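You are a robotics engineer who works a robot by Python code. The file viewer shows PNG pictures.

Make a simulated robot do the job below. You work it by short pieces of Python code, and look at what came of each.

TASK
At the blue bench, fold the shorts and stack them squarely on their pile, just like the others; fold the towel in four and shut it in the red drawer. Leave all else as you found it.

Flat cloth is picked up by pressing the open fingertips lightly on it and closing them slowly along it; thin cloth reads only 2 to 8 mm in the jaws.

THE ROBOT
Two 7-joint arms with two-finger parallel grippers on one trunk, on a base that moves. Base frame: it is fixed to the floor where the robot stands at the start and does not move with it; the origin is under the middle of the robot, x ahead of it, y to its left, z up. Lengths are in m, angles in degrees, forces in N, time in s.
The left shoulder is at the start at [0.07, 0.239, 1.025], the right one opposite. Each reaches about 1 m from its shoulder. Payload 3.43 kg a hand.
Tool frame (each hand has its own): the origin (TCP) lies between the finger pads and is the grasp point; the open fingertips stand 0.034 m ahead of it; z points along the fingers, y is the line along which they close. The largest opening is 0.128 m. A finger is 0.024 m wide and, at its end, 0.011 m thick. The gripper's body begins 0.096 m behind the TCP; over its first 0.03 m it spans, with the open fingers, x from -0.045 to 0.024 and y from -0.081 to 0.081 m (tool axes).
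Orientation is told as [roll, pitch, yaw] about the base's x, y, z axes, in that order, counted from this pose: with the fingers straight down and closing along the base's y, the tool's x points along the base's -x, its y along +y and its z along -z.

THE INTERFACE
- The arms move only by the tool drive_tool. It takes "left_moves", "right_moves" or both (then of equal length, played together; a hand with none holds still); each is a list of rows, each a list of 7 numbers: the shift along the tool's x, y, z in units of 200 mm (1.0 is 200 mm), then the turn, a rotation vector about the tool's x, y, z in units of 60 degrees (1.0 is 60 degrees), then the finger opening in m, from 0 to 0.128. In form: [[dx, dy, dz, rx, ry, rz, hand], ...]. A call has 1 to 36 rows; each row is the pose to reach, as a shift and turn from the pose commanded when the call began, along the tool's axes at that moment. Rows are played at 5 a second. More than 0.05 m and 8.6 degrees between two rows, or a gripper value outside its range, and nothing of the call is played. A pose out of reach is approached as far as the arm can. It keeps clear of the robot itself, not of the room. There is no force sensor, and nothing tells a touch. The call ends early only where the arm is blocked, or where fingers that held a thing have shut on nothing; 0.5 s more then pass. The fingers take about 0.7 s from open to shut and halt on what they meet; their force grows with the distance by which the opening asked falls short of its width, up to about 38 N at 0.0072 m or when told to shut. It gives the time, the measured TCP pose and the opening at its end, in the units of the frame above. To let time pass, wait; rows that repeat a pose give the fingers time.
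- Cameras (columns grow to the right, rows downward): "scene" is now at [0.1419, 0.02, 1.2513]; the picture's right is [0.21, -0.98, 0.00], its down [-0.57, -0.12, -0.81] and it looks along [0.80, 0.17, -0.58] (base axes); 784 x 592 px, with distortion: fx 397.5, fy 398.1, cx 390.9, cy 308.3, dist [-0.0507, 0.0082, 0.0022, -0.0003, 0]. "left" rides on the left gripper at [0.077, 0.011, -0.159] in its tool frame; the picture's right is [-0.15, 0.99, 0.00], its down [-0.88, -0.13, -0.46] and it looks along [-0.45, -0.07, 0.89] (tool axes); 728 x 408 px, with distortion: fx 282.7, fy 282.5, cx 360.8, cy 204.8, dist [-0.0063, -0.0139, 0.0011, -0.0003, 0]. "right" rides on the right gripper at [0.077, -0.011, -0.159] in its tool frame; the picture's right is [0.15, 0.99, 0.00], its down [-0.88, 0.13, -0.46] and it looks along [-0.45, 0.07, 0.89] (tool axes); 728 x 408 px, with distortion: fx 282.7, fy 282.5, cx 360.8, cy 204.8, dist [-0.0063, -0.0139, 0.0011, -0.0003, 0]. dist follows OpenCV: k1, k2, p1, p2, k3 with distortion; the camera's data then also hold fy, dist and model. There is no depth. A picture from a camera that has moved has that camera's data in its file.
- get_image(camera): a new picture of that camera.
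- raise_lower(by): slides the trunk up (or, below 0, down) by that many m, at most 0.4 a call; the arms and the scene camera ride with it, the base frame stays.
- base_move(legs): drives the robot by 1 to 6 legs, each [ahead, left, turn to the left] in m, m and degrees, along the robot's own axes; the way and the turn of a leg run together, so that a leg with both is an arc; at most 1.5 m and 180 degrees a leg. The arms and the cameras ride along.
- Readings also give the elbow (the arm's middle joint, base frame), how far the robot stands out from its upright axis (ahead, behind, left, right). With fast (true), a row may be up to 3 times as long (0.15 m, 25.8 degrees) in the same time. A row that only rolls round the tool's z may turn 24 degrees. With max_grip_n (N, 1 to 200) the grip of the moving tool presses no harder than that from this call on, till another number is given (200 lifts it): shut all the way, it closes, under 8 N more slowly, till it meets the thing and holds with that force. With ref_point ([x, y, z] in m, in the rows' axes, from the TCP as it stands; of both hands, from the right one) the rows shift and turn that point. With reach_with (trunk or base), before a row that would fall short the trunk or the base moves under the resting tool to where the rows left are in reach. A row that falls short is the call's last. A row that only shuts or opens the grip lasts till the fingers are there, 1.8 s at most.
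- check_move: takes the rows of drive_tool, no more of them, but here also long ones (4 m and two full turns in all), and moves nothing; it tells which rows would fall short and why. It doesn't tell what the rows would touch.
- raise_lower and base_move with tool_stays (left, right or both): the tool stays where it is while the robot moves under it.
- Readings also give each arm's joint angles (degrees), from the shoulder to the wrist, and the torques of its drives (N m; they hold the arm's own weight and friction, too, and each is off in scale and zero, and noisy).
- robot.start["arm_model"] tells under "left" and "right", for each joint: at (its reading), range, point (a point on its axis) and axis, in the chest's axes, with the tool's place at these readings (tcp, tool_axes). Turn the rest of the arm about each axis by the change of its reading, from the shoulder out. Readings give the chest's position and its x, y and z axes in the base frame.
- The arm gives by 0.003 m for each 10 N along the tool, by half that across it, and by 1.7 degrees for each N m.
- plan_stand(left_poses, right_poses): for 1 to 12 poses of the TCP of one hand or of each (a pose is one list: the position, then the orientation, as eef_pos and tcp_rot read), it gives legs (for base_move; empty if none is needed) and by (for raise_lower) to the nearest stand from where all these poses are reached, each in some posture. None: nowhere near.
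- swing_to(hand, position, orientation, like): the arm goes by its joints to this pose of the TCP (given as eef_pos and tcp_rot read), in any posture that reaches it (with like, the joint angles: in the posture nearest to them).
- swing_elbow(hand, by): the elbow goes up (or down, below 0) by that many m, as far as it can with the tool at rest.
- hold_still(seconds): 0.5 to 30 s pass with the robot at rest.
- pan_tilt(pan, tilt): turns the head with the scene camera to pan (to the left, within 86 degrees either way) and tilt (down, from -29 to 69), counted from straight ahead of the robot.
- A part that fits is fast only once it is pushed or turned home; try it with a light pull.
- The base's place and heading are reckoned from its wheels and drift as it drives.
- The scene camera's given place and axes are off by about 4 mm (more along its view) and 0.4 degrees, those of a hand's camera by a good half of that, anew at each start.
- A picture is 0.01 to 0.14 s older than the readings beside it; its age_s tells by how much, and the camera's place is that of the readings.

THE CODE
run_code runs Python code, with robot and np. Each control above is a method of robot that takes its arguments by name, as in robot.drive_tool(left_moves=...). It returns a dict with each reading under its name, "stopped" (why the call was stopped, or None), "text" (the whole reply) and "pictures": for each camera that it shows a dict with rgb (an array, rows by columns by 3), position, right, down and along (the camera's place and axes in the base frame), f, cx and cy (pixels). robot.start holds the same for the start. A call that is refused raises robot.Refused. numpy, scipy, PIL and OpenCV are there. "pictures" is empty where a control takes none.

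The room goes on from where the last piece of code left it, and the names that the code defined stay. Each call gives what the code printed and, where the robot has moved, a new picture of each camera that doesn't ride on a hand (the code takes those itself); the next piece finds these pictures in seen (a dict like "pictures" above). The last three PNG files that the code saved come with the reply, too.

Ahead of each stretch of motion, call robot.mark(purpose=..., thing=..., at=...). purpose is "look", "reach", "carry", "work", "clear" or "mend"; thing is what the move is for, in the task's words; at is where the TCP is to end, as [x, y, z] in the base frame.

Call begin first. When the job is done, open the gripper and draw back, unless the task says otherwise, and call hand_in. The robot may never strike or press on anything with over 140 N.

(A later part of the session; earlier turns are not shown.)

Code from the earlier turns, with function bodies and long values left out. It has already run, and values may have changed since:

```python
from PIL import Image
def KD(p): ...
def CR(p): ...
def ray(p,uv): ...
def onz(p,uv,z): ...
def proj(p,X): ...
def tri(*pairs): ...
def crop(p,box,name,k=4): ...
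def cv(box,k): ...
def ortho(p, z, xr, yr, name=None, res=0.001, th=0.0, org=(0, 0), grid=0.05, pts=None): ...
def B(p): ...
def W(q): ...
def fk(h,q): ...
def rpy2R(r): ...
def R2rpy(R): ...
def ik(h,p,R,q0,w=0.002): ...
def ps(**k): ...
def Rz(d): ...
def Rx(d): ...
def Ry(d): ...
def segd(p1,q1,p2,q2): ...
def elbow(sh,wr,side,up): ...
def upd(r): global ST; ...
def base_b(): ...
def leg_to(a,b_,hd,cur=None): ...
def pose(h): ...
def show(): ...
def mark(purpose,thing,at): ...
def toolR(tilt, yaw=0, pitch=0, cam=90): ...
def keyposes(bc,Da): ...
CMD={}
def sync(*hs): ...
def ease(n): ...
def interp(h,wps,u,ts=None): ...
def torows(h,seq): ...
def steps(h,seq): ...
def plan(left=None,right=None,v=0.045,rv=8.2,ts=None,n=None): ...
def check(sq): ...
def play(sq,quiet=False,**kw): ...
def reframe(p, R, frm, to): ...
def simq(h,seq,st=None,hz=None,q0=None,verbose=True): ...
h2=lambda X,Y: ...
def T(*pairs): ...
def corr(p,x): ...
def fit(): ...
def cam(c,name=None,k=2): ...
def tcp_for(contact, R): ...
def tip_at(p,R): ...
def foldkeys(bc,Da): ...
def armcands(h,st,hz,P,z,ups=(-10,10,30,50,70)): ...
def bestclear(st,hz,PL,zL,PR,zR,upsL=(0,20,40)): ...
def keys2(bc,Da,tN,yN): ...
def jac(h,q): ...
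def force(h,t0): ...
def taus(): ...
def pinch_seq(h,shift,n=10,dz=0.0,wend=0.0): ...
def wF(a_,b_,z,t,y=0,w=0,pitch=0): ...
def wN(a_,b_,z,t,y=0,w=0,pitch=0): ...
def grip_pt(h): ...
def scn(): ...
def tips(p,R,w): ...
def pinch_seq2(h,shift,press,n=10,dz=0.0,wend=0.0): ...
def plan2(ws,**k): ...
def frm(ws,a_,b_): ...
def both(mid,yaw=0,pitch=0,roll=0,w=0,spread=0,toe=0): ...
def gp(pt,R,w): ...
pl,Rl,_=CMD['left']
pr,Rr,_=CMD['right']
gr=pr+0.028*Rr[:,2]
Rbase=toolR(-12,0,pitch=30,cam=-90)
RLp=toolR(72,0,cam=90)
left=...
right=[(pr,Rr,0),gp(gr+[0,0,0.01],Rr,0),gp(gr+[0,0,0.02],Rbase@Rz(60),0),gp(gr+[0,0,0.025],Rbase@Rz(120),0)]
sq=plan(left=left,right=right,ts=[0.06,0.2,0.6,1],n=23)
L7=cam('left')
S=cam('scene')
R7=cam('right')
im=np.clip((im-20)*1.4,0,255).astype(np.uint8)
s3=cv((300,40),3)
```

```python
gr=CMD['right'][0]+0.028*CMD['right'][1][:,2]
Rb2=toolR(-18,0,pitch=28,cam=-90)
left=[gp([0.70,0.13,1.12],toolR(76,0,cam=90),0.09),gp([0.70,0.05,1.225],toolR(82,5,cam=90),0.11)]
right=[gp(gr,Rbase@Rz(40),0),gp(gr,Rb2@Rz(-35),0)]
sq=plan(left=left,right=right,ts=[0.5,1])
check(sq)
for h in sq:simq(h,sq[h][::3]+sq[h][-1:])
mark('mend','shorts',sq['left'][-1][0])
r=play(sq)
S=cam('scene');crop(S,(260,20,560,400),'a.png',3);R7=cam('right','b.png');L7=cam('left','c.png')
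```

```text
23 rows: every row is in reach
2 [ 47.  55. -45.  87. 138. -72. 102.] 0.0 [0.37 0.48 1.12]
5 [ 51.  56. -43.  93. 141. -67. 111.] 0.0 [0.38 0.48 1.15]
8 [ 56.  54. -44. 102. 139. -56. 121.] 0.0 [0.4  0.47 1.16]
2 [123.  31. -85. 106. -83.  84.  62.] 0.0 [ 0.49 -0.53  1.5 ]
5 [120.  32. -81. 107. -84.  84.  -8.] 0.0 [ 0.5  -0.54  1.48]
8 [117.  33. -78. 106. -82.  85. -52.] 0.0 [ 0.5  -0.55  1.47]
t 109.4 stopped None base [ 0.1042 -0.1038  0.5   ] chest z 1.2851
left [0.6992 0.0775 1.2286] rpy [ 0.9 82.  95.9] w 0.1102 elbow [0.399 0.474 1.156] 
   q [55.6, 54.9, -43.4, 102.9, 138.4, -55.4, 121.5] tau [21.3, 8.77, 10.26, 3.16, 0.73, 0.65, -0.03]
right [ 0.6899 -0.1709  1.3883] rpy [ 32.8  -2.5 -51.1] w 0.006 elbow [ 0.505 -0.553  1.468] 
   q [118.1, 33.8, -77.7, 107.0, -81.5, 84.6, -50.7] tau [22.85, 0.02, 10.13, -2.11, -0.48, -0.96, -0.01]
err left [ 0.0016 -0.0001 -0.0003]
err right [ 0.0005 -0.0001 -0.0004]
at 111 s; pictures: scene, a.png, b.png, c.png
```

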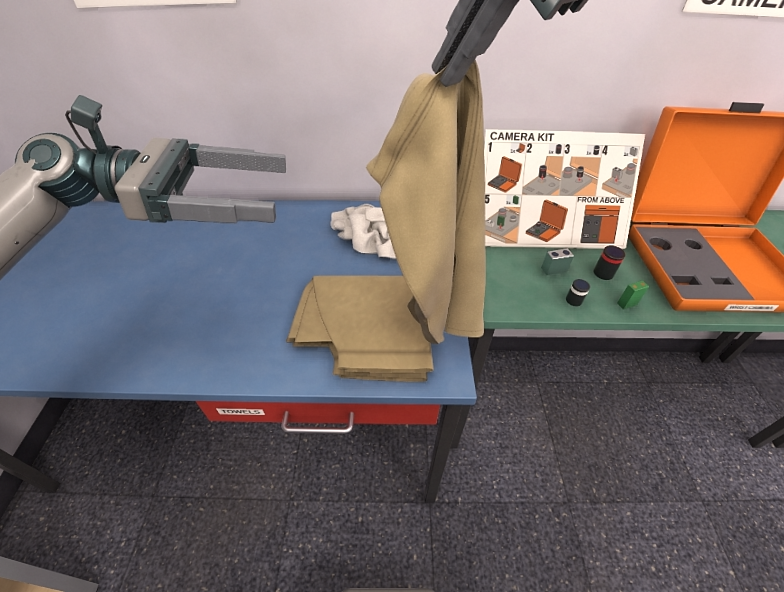

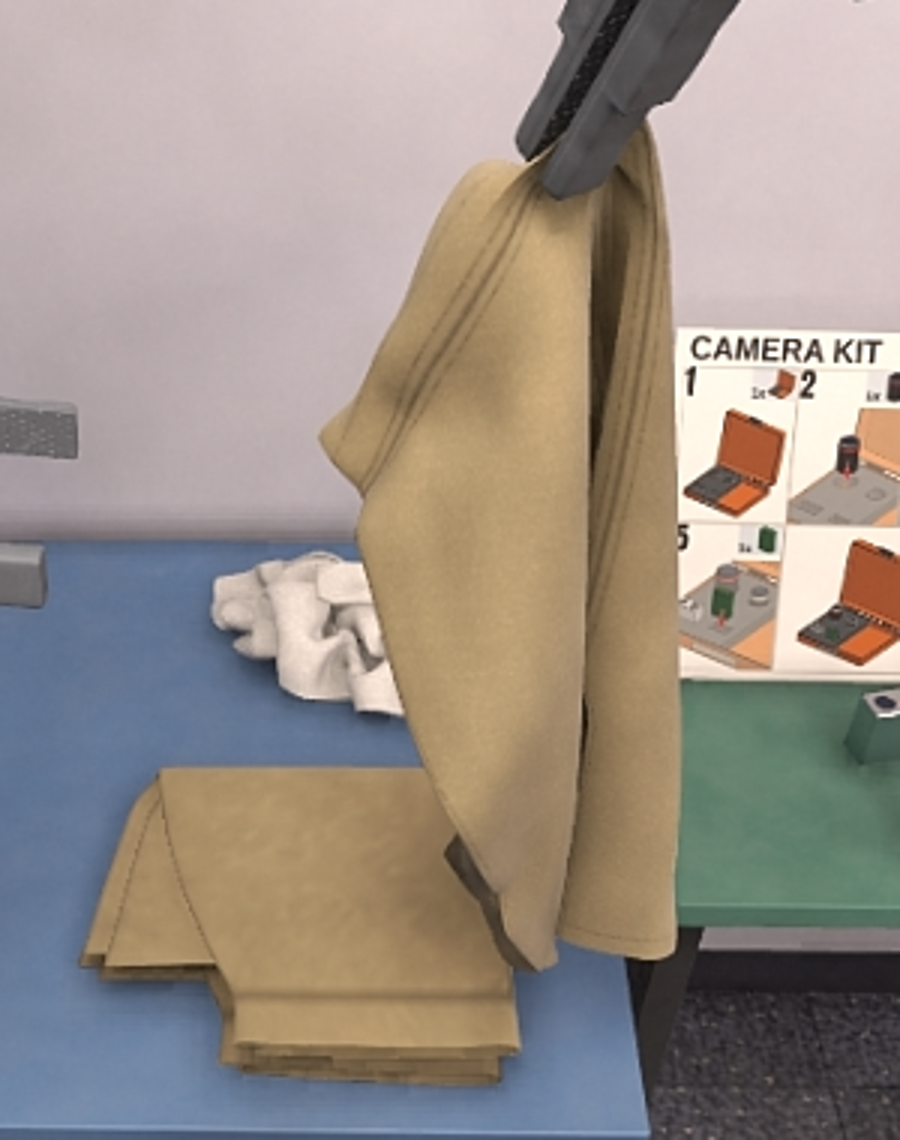

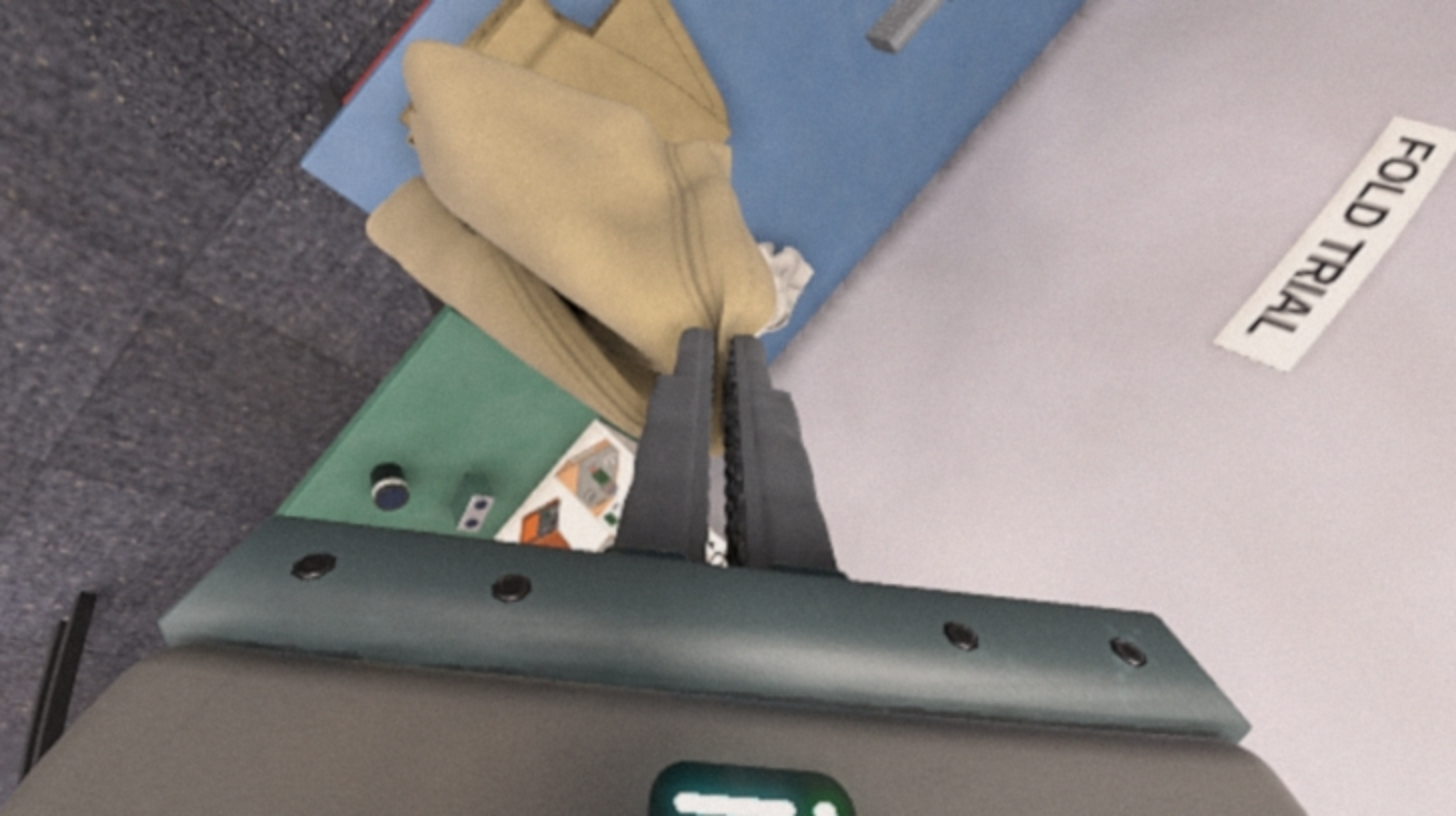

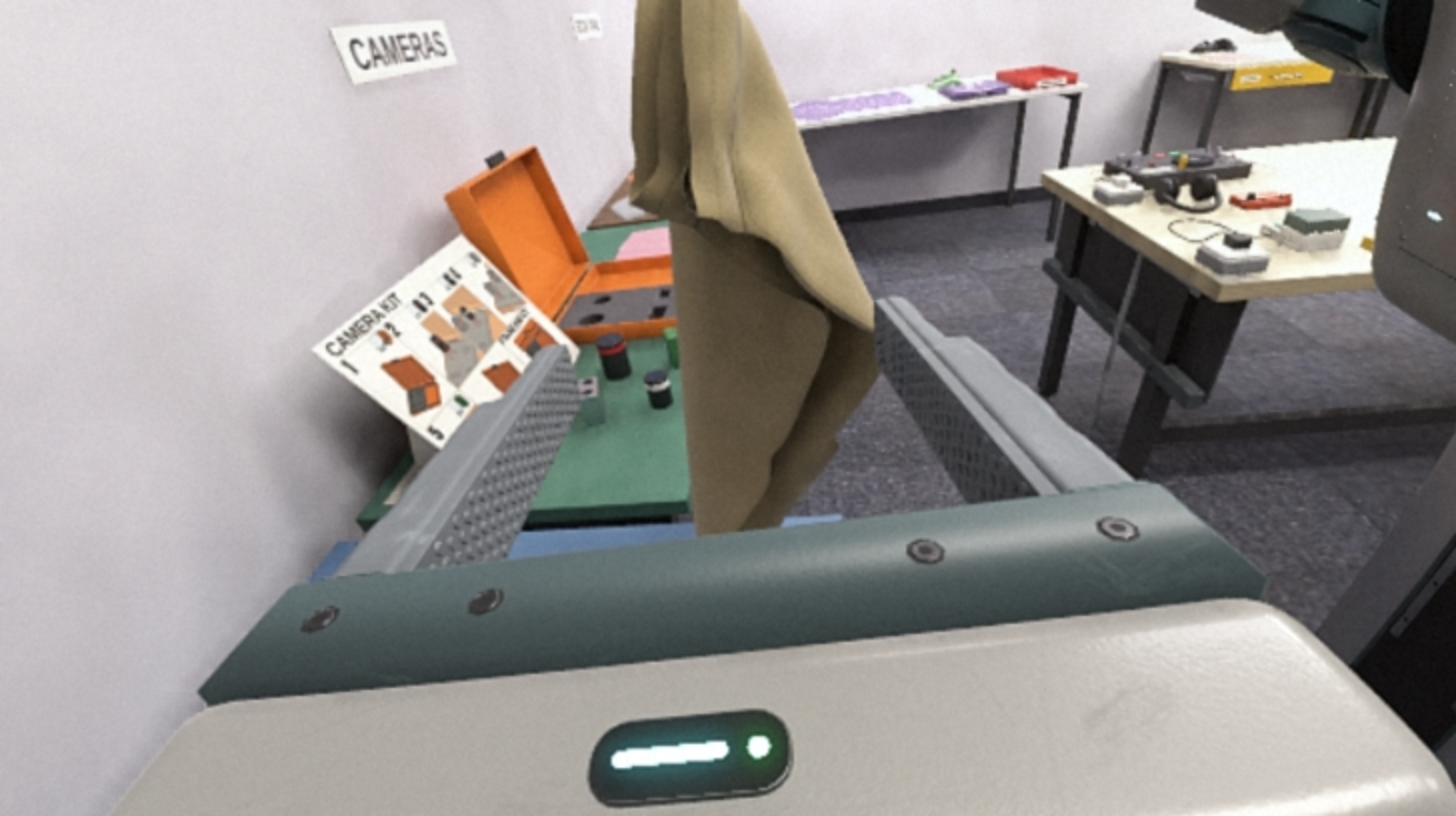

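```python
im=L7['rgb'][0:200,290:460].astype(float);im=np.clip((im-20)*1.5,0,255).astype(np.uint8)
Image.fromarray(im).resize((170*6,1200),Image.BICUBIC).save('a.png')
s3=cv((260,20),3)
X,e=tri((S,s3(319,437)),(R7,h2(731,146)));print('upper corner',B(X),e,proj(L7,X)*2)
X,e=tri((S,s3(362,492)),(R7,h2(668,145)));print('upper band corner',B(X),e,proj(L7,X)*2)
o,d=ray(L7,h2(632,200))
for t in (0.30,0.32,0.34,0.36,0.38):
    X=o+d*t;print(B(X),np.linalg.norm(B(X)-grip_pt('right')),proj(S,X),proj(R7,X)*2)
```

```text
upper corner [ 0.7218 -0.0695  1.2412] [0.0, 0.0] [[695.3822 219.7267]]
upper band corner [ 0.7035 -0.0899  1.2247] [0.0013, 0.0013] [[736.0185 233.8123]]
[ 0.7499 -0.0576  1.2587] 0.15640719422535254 [[357.5212 142.6413]] [[789.5192 173.4602]]
[ 0.7548 -0.0764  1.2542] 0.14949776890952723 [[371.927  144.3839]] [[765.984 204.383]]
[ 0.7597 -0.0953  1.2496] 0.14503777236432475 [[385.9898 146.1078]] [[743.507  233.9412]]
[ 0.7646 -0.1141  1.2451] 0.14325616187754345 [[399.7166 147.8123]] [[722.0275 262.2066]]
[ 0.7695 -0.133   1.2405] 0.1442522111420278 [[413.1145 149.4967]] [[701.4867 289.2516]]
at 111 s; pictures: a.png
```

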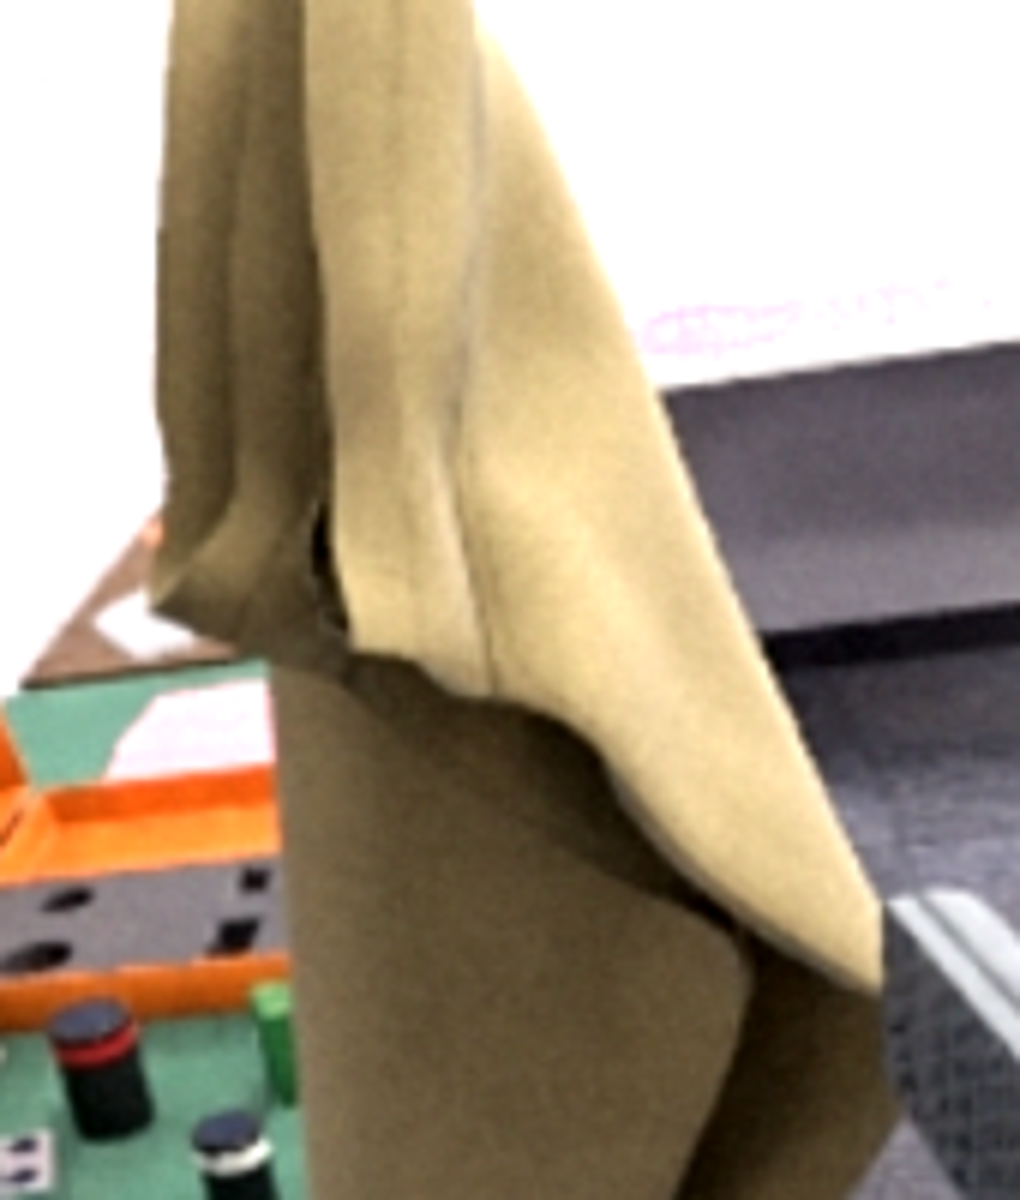

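```python
RG=toolR(86,-36,cam=90);zG=RG[:,2]
mid=np.array([0.743,-0.092,1.251])
sq=plan(left=[gp(mid-0.045*zG,RG,0.125)],v=0.035)
check(sq);simq('left',sq['left'])
mark('mend','shorts',mid)
r=play(sq)
S=cam('scene');crop(S,(260,20,560,400),'a.png',3);L8=cam('left','c.png')
```

```text
8 rows: every row is in reach
2 [ 62.  42. -46.  85. 142. -73. 115.] 0.0 [0.47 0.41 1.15]
5 [  74.   21.  -50.   51.  144. -101.  105.] 0.0 [0.57 0.27 1.2 ]
7 [  83.   13.  -62.   30.  152. -113.   96.] 0.0001 [0.59 0.21 1.25]
t 113.8 stopped None base [ 0.1042 -0.1038  0.5   ] chest z 1.2851
left [ 0.7862 -0.0328  1.2559] rpy [ 3.8 86.  57.9] w 0.1242 elbow [0.588 0.218 1.228] 
   q [79.4, 14.0, -51.7, 36.7, 144.7, -111.5, 100.8] tau [33.37, 0.38, 6.04, 5.34, 1.09, 0.37, 0.01]
right [ 0.6897 -0.172   1.3883] rpy [ 32.8  -2.5 -51.1] w 0.006 elbow [ 0.505 -0.553  1.468] 
   q [118.2, 33.9, -77.6, 107.2, -81.5, 84.6, -50.5] tau [22.61, 0.16, 10.31, -2.39, -0.43, -1.02, 0.03]
err left [ 0.0004  0.0003 -0.0002]
at 114 s; pictures: scene, a.png, c.png
```

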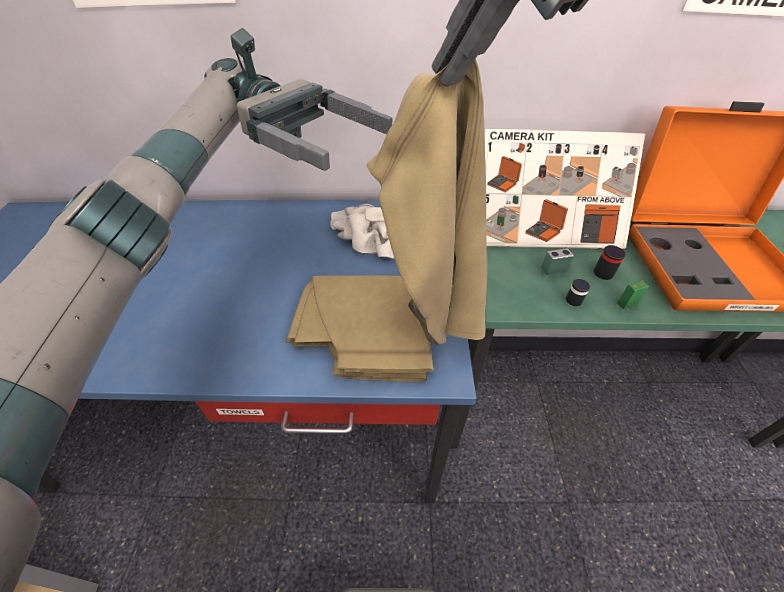

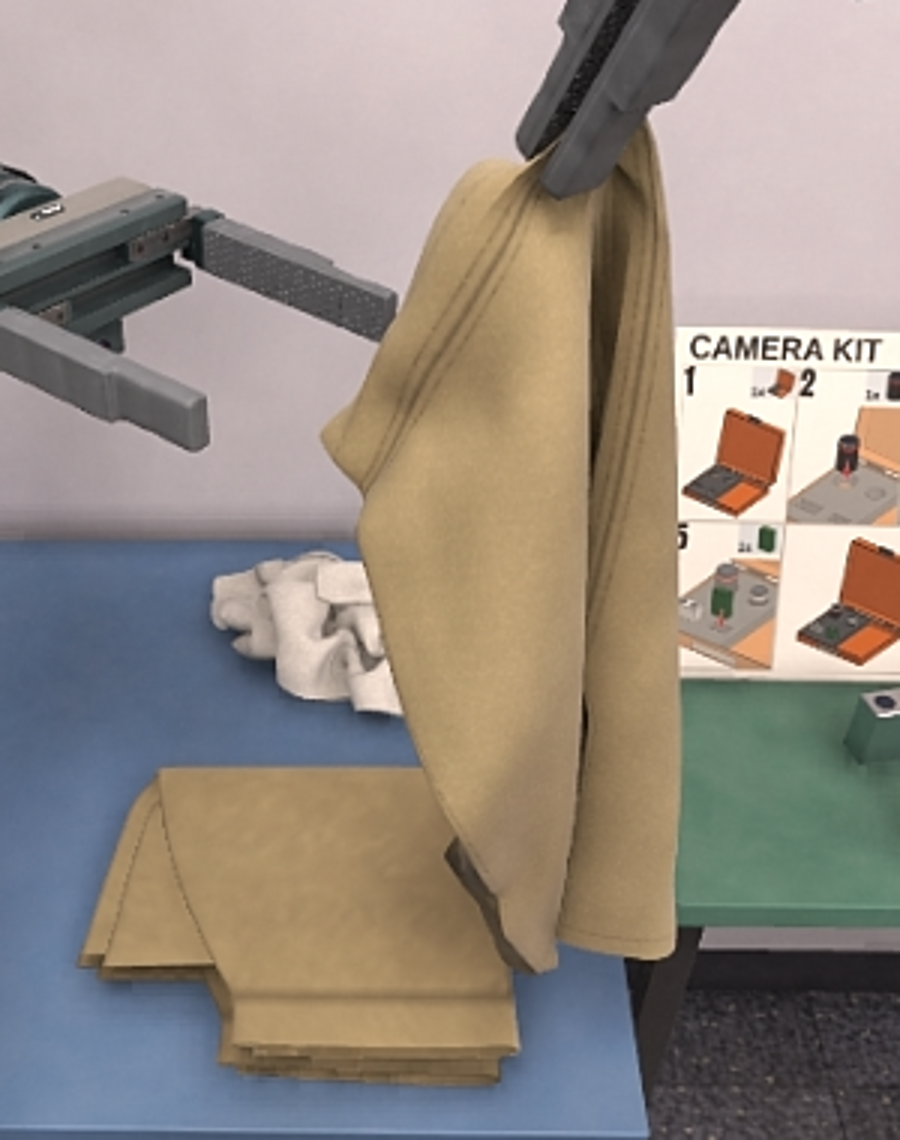

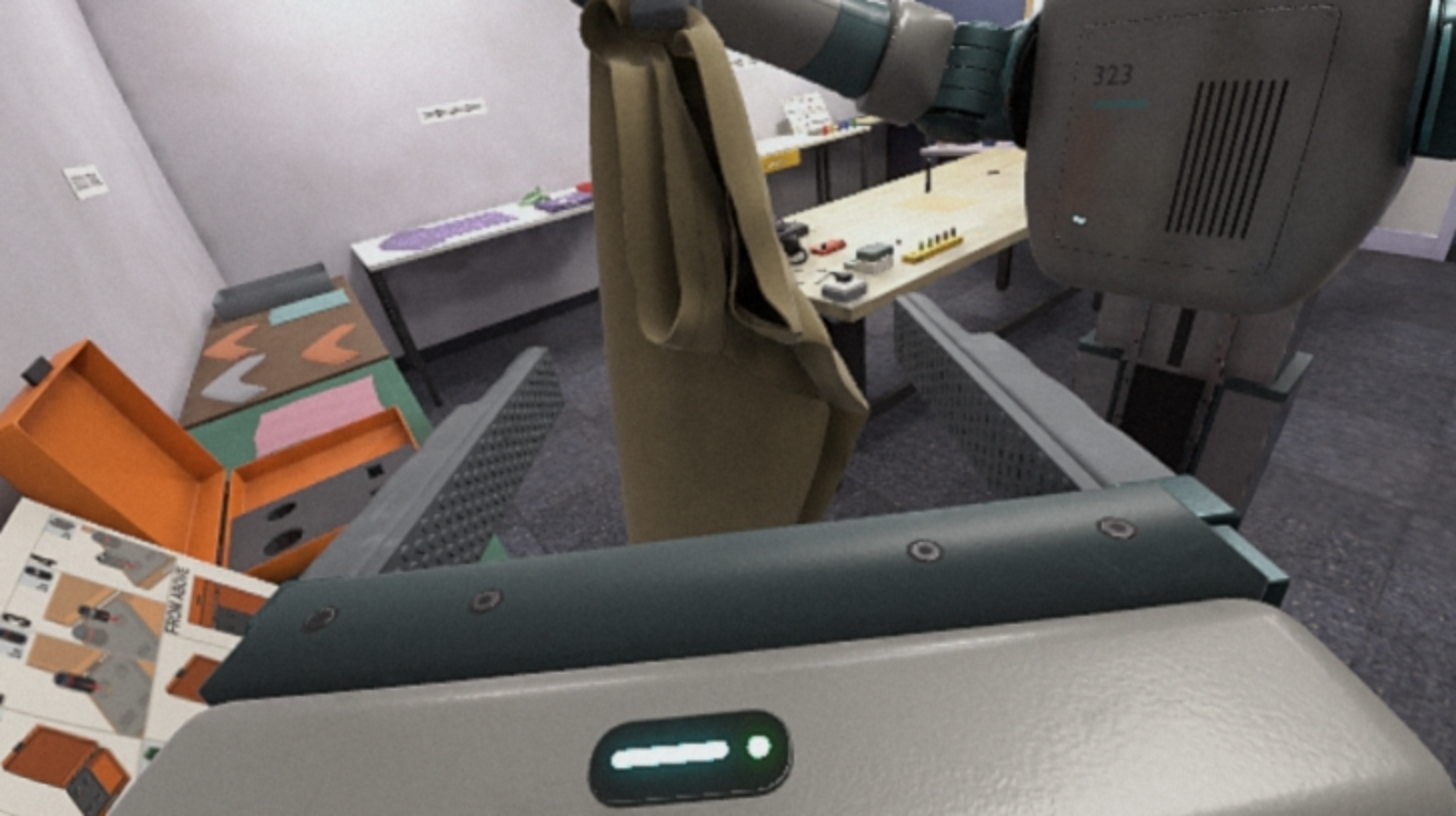

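```python
lo=T((L7,h2(632,200)),(L8,h2(662,342)));upc=T((S,s3(321,437)),(L8,h2(798,333)));print(lo,upc)
lob=T((L7,h2(668,219)),(L8,h2(722,350)));print(lob)
mid=(lo[0]+upc[0])/2;print(mid,(lo[0]-mid)@RG,(upc[0]-mid)@RG,(lob[0]-mid)@RG)
```

```text
(array([ 0.7645, -0.1127,  1.2446]), [0.0008, 0.0008]) (array([ 0.7201, -0.0717,  1.2423]), [0.0, 0.0])
(array([ 0.7425, -0.0989,  1.2354]), [0.0003, 0.0003])
[ 0.7423 -0.0922  1.2434] [ 0.0014 -0.03    0.0034] [-0.0014  0.03   -0.0034] [-0.0077 -0.0041  0.0059]
at 114 s; pictures: none, as the robot has not moved
```

```python
mid=np.array([0.7423,-0.0922,1.252])+0.005*RG[:,1]
mark('mend','shorts',mid)
sq=plan(left=[gp(mid+0.04*zG,RG,0.115)],v=0.03)
sq2={'left':[]}
p0=sq['left'][-1][0]
for i,(w,dz) in enumerate([(0.095,0),(0.075,0),(0.058,-0.002),(0.043,-0.005),(0.03,-0.008),(0.015,-0.009),(0,-0.009),(0,-0.009),(0,-0.009)]): sq['left'].append([p0+dz*zG,RG,w])
r=play(sq)
S=cam('scene');crop(S,(300,40,520,240),'a.png',5);L8=cam('left','c.png');R8=cam('right','b.png')
```

```text
t 123.2 stopped None base [ 0.1042 -0.1038  0.5   ] chest z 1.285
left [ 0.7369 -0.0913  1.2519] rpy [-0.1 86.  53.8] w 0.0067 elbow [0.575 0.24  1.184] 
   q [73.1, 17.1, -51.5, 59.1, 145.4, -96.6, 107.6] tau [32.28, 0.1, 7.59, 4.64, 0.86, 0.29, -0.07]
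right [ 0.6898 -0.1722  1.3882] rpy [ 32.8  -2.5 -51.1] w 0.006 elbow [ 0.505 -0.553  1.468] 
   q [118.2, 33.8, -77.7, 107.2, -81.5, 84.6, -50.5] tau [22.71, 0.58, 10.45, -2.31, -0.47, -0.93, 0.04]
err left [0.0005 0.0004 0.0001]
at 123 s; pictures: scene, a.png, c.png, b.png
```

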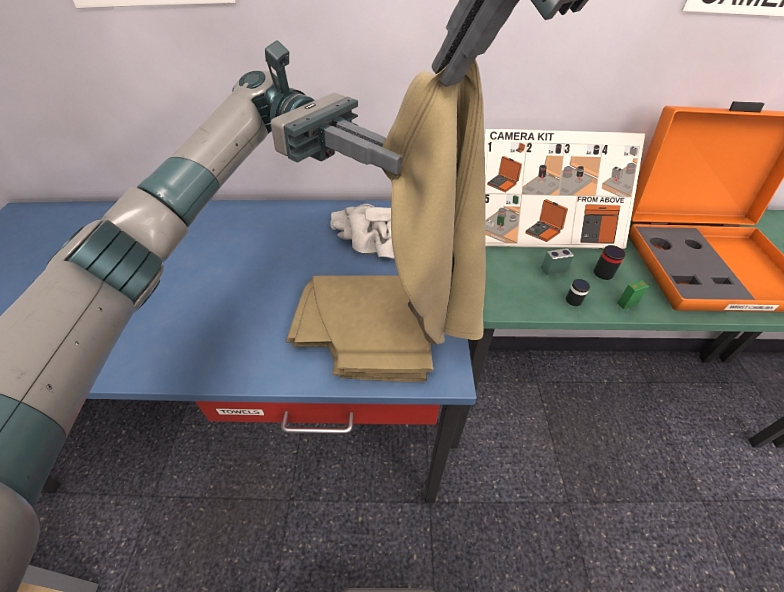

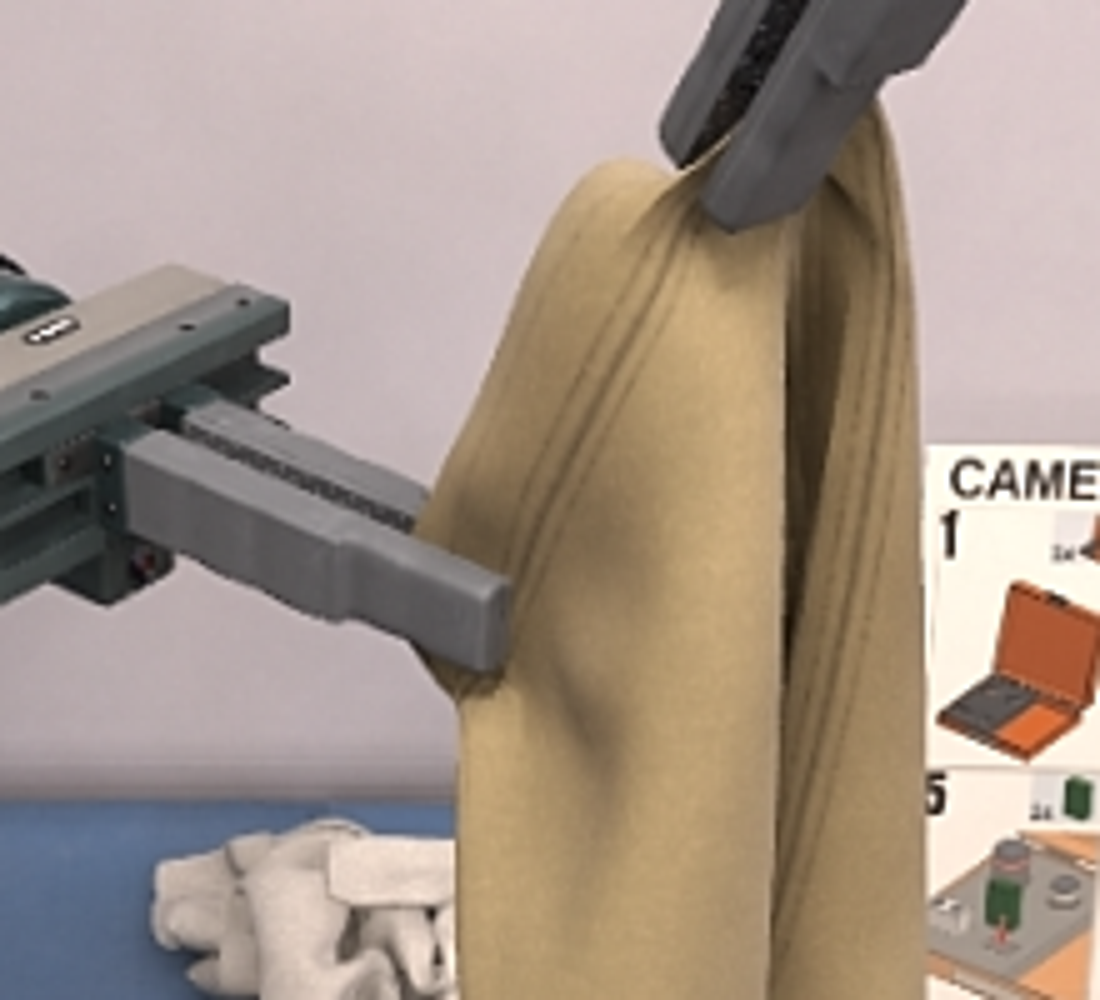

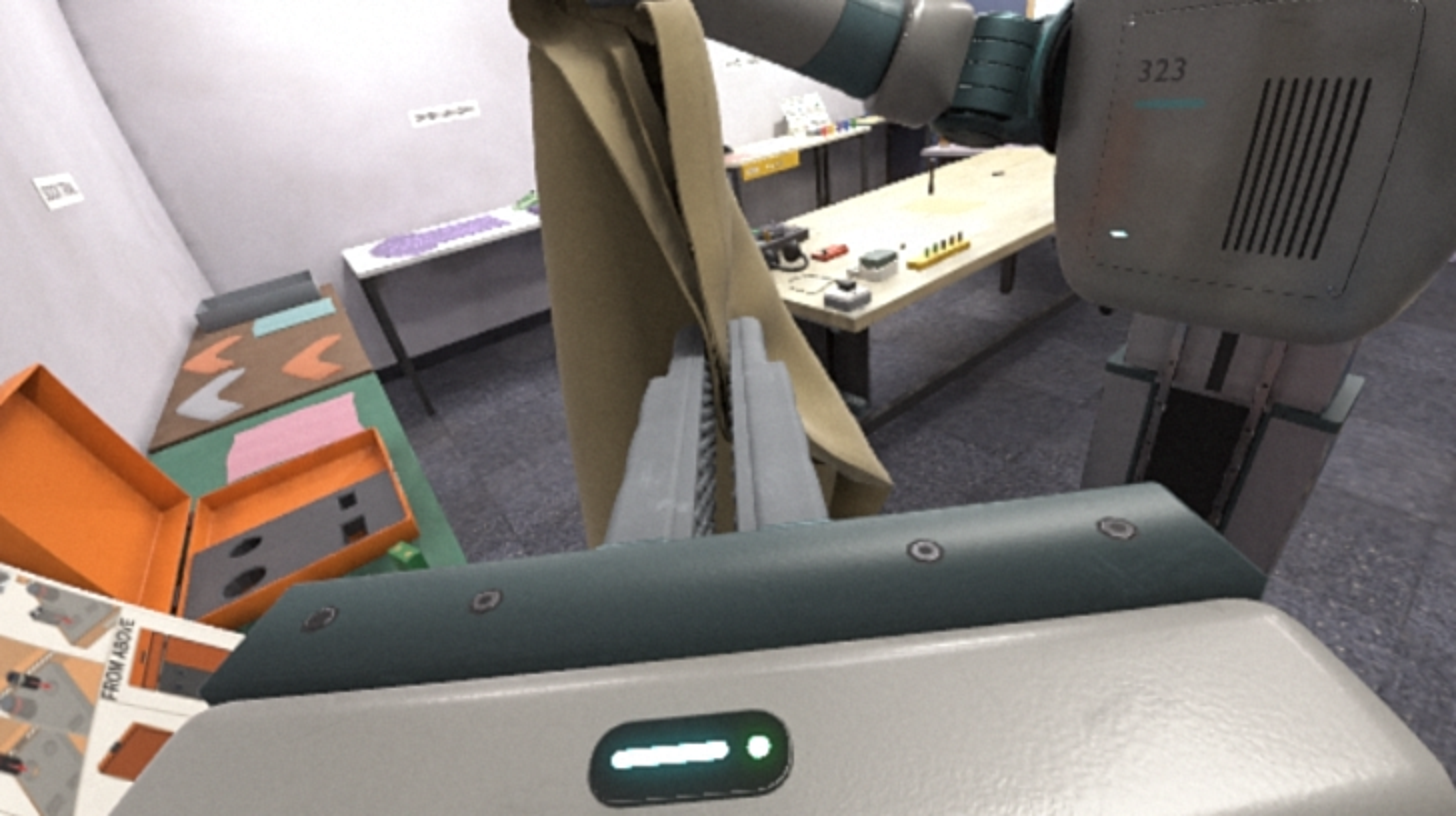

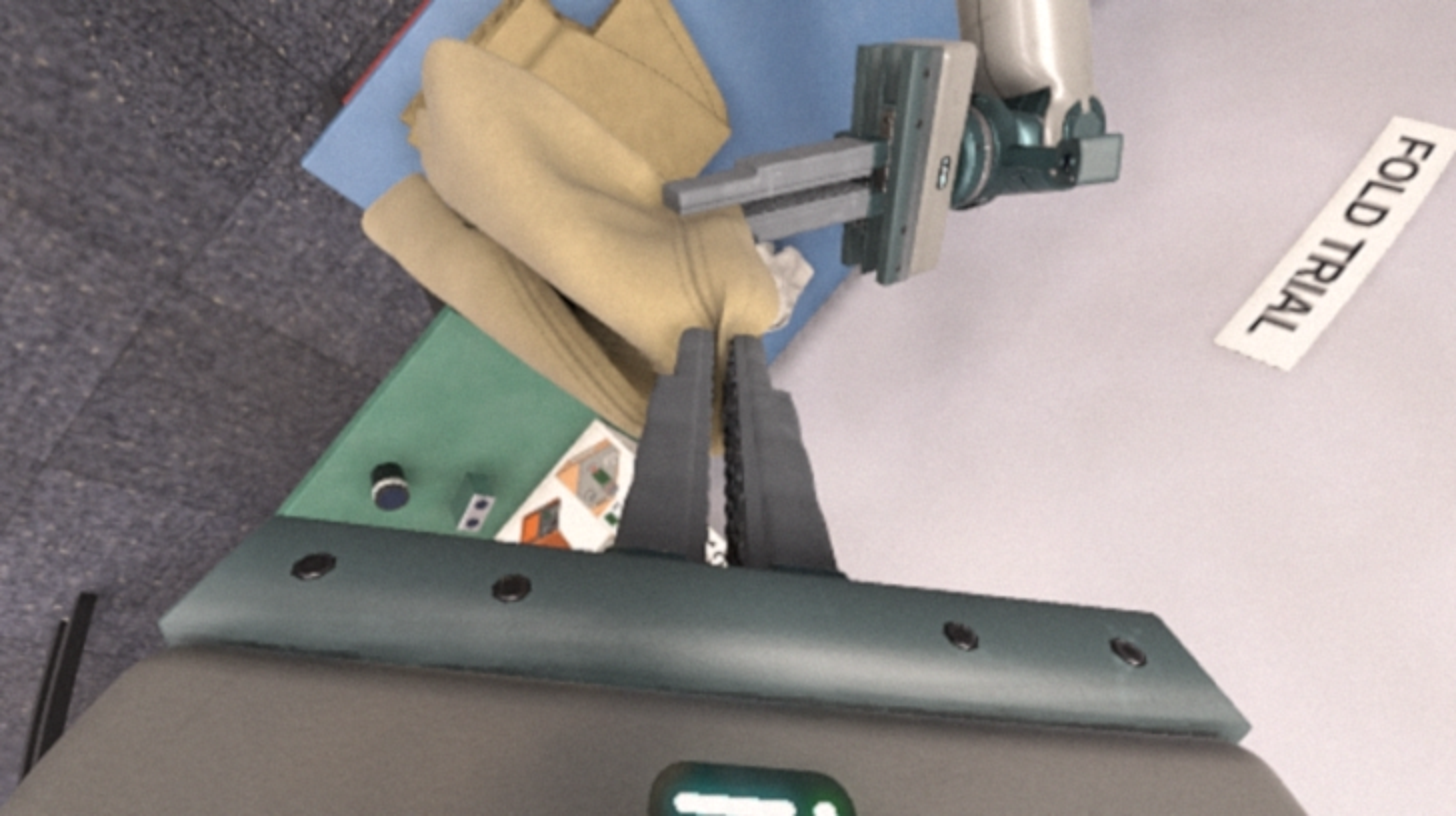

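```python
print(grip_pt('left'),grip_pt('right'),np.linalg.norm(grip_pt('left')-grip_pt('right')))
def pair(mid,pitch=20,d=0.126,yaw=0,dz=0,w=0,tl=40,tr=-32,toe=4):
    mid=np.array(mid,float);e=Rz(yaw)@np.array([0,d/2,dz/2])
    return {'left':gp(mid+e,Rz(yaw-toe)@toolR(tl,0,pitch,cam=90),w),'right':gp(mid-e,Rz(yaw+toe)@toolR(tr,0,pitch,cam=-90),w)}
w1={'left':gp([0.712,-0.065,1.285],toolR(62,-20,8,cam=90),0),'right':gp([0.70,-0.168,1.35],toolR(-25,0,24,cam=-90)@Rz(-15),0)}
sq=plan2([w1,pair([0.69,-0.11,1.335],20)],v=0.02,ts=[0.5,1])
check(sq)
print([round(float(np.linalg.norm((a_[0]+0.028*a_[1][:,2])-(b_[0]+0.028*b_[1][:,2]))),3) for a_,b_ in zip(sq['left'],sq['right'])])
mark('mend','shorts',sq['left'][-1][0])
r=play(sq)
S=cam('scene');crop(S,(260,40,560,420),'a.png',3);L8=cam('left','c.png');R8=cam('right','b.png')
```

```text
[ 0.7205 -0.1139  1.2499] [ 0.7022 -0.1634  1.3647] 0.12631326095307108
11 rows: every row is in reach
[0.125, 0.124, 0.123, 0.123, 0.123, 0.122, 0.121, 0.122, 0.124, 0.125, 0.126]
t 125.8 stopped None base [ 0.1042 -0.1038  0.5   ] chest z 1.2847
left [ 0.6847 -0.0304  1.3532] rpy [-25.3  37.   70. ] w 0.0067 elbow [0.509 0.39  1.353] 
   q [98.8, 39.9, -62.4, 106.4, 107.3, -75.4, 150.6] tau [27.11, 2.6, 11.11, -2.59, -0.45, 0.11, 0.03]
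right [ 0.6829 -0.1876  1.3582] rpy [ 23.7  30.7 -73.2] w 0.006 elbow [ 0.499 -0.603  1.405] 
   q [109.1, 41.9, -73.6, 107.0, -70.7, 74.8, -27.8] tau [20.41, 4.01, 8.71, -2.1, -0.49, 0.66, 0.19]
err left [ 0.0008 -0.0019 -0.002 ]
err right [-0.0001  0.0007  0.0009]
at 129 s; pictures: scene, a.png, c.png, b.png
```

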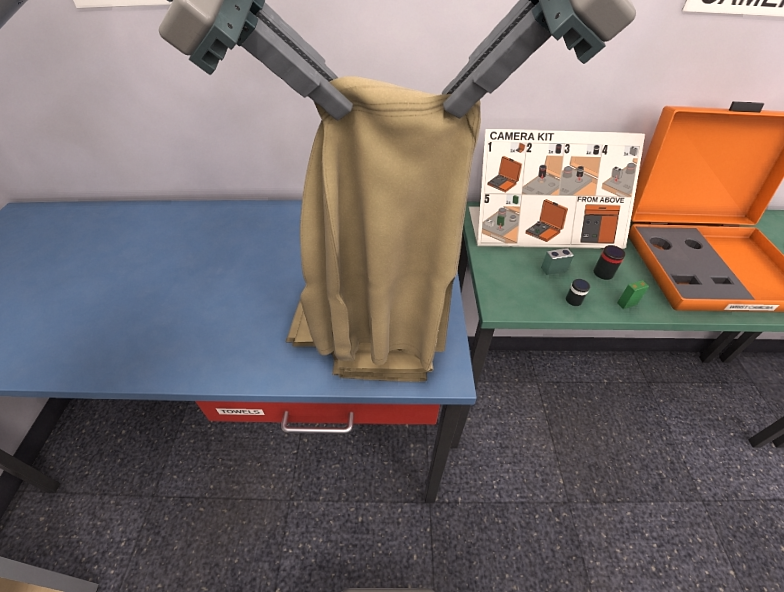

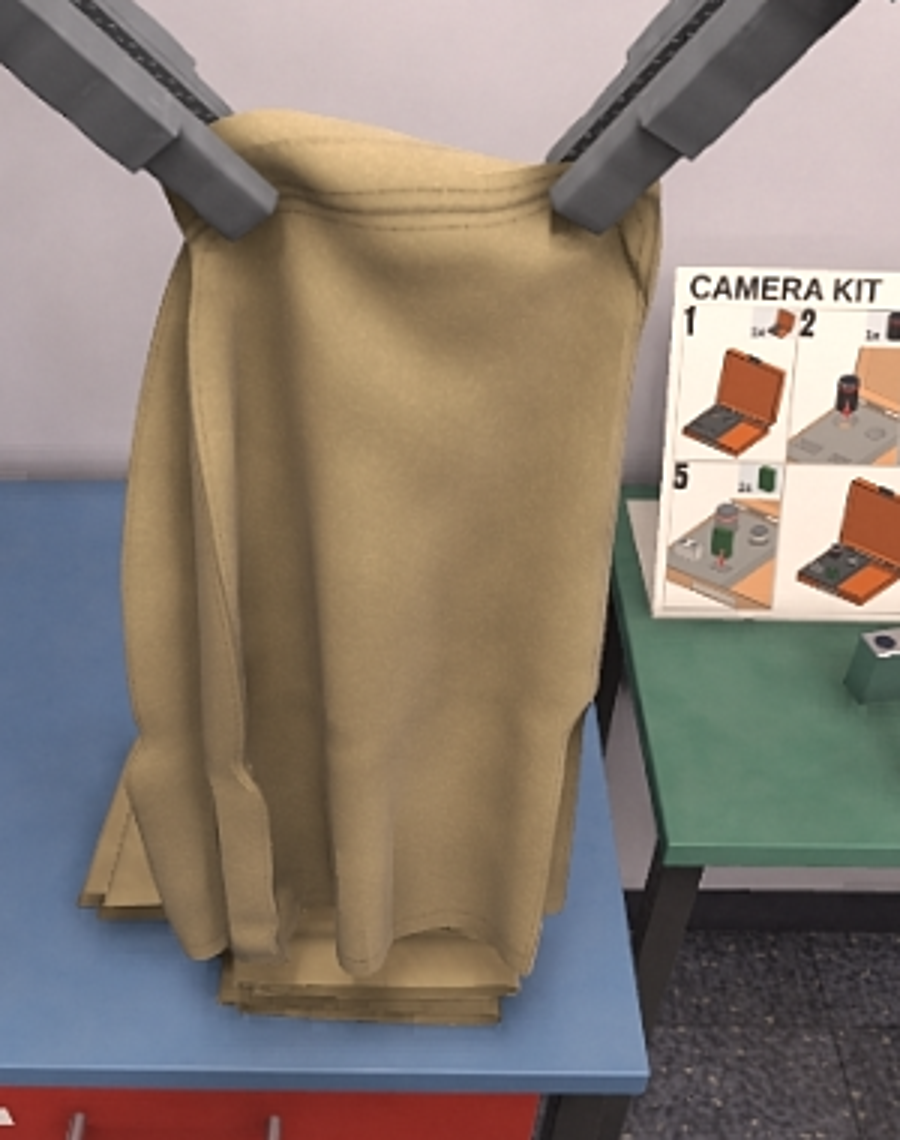

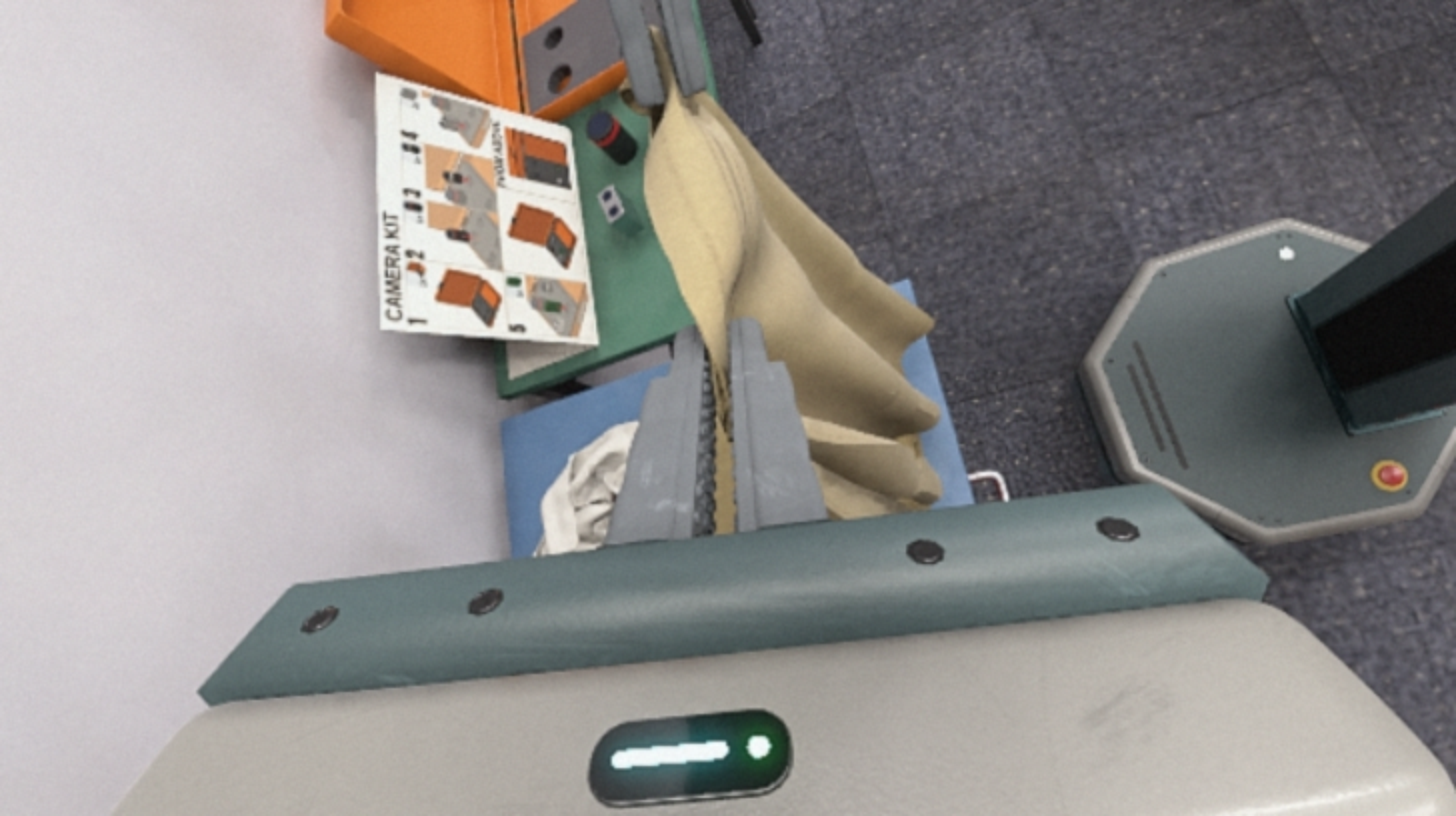

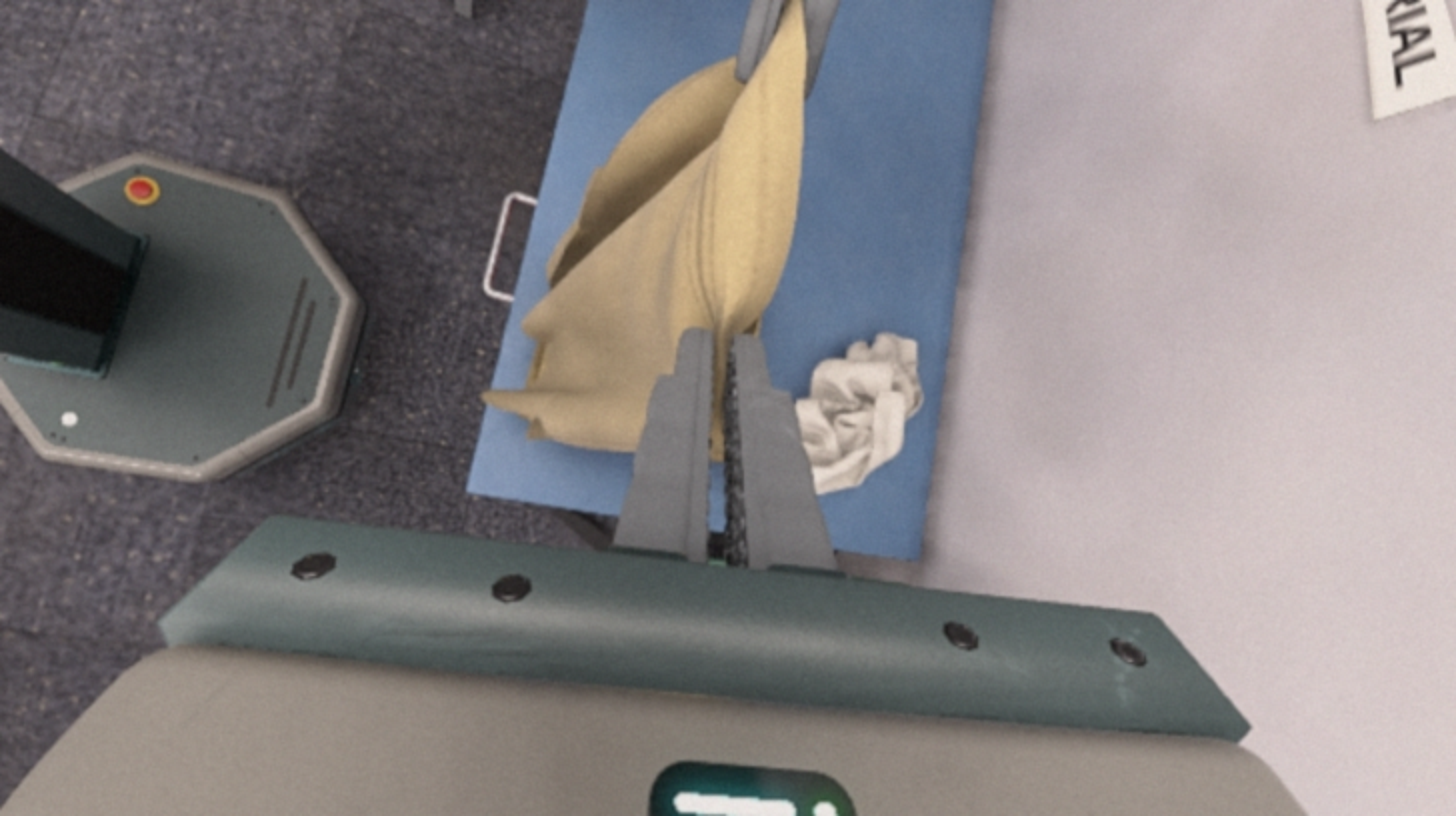

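```python
D=0.121
sq=plan2([pair([0.58,-0.10,1.29],14,D,toe=10),pair([0.575,-0.095,1.16],16,D,toe=8),pair([0.70,-0.095,1.075],26,D),pair([0.85,-0.095,1.03],33,D)],v=0.028)
check(sq)
mark('carry','shorts',sq['left'][-1][0])
r=play(sq)
S=cam('scene');crop(S,(250,190,530,470),'a.png',4);R8=cam('right','b.png');L8=cam('left','c.png')
```

```text
27 rows: every row is in reach
t 134.6 stopped None base [ 0.1042 -0.1038  0.5   ] chest z 1.2853
left [ 0.8397 -0.0153  1.0475] rpy [-40.   32.8  61.5] w 0.0069 elbow [0.507 0.38  1.176] 
   q [70.4, 38.3, -71.8, 92.0, 86.7, -47.2, 119.3] tau [29.39, 4.4, 12.92, 2.48, -0.21, 1.24, -0.09]
right [ 0.8379 -0.171   1.0504] rpy [ 37.2  26.7 -67.3] w 0.0057 elbow [ 0.535 -0.578  1.238] 
   q [82.2, 37.9, -88.2, 96.8, -103.1, 43.3, -41.0] tau [25.34, 5.74, 11.1, 0.99, -0.3, -0.63, 0.11]
err left [ 0.0001  0.0004 -0.0005]
err right [-0.0003  0.0002  0.0005]
at 136 s; pictures: scene, a.png, b.png, c.png
```

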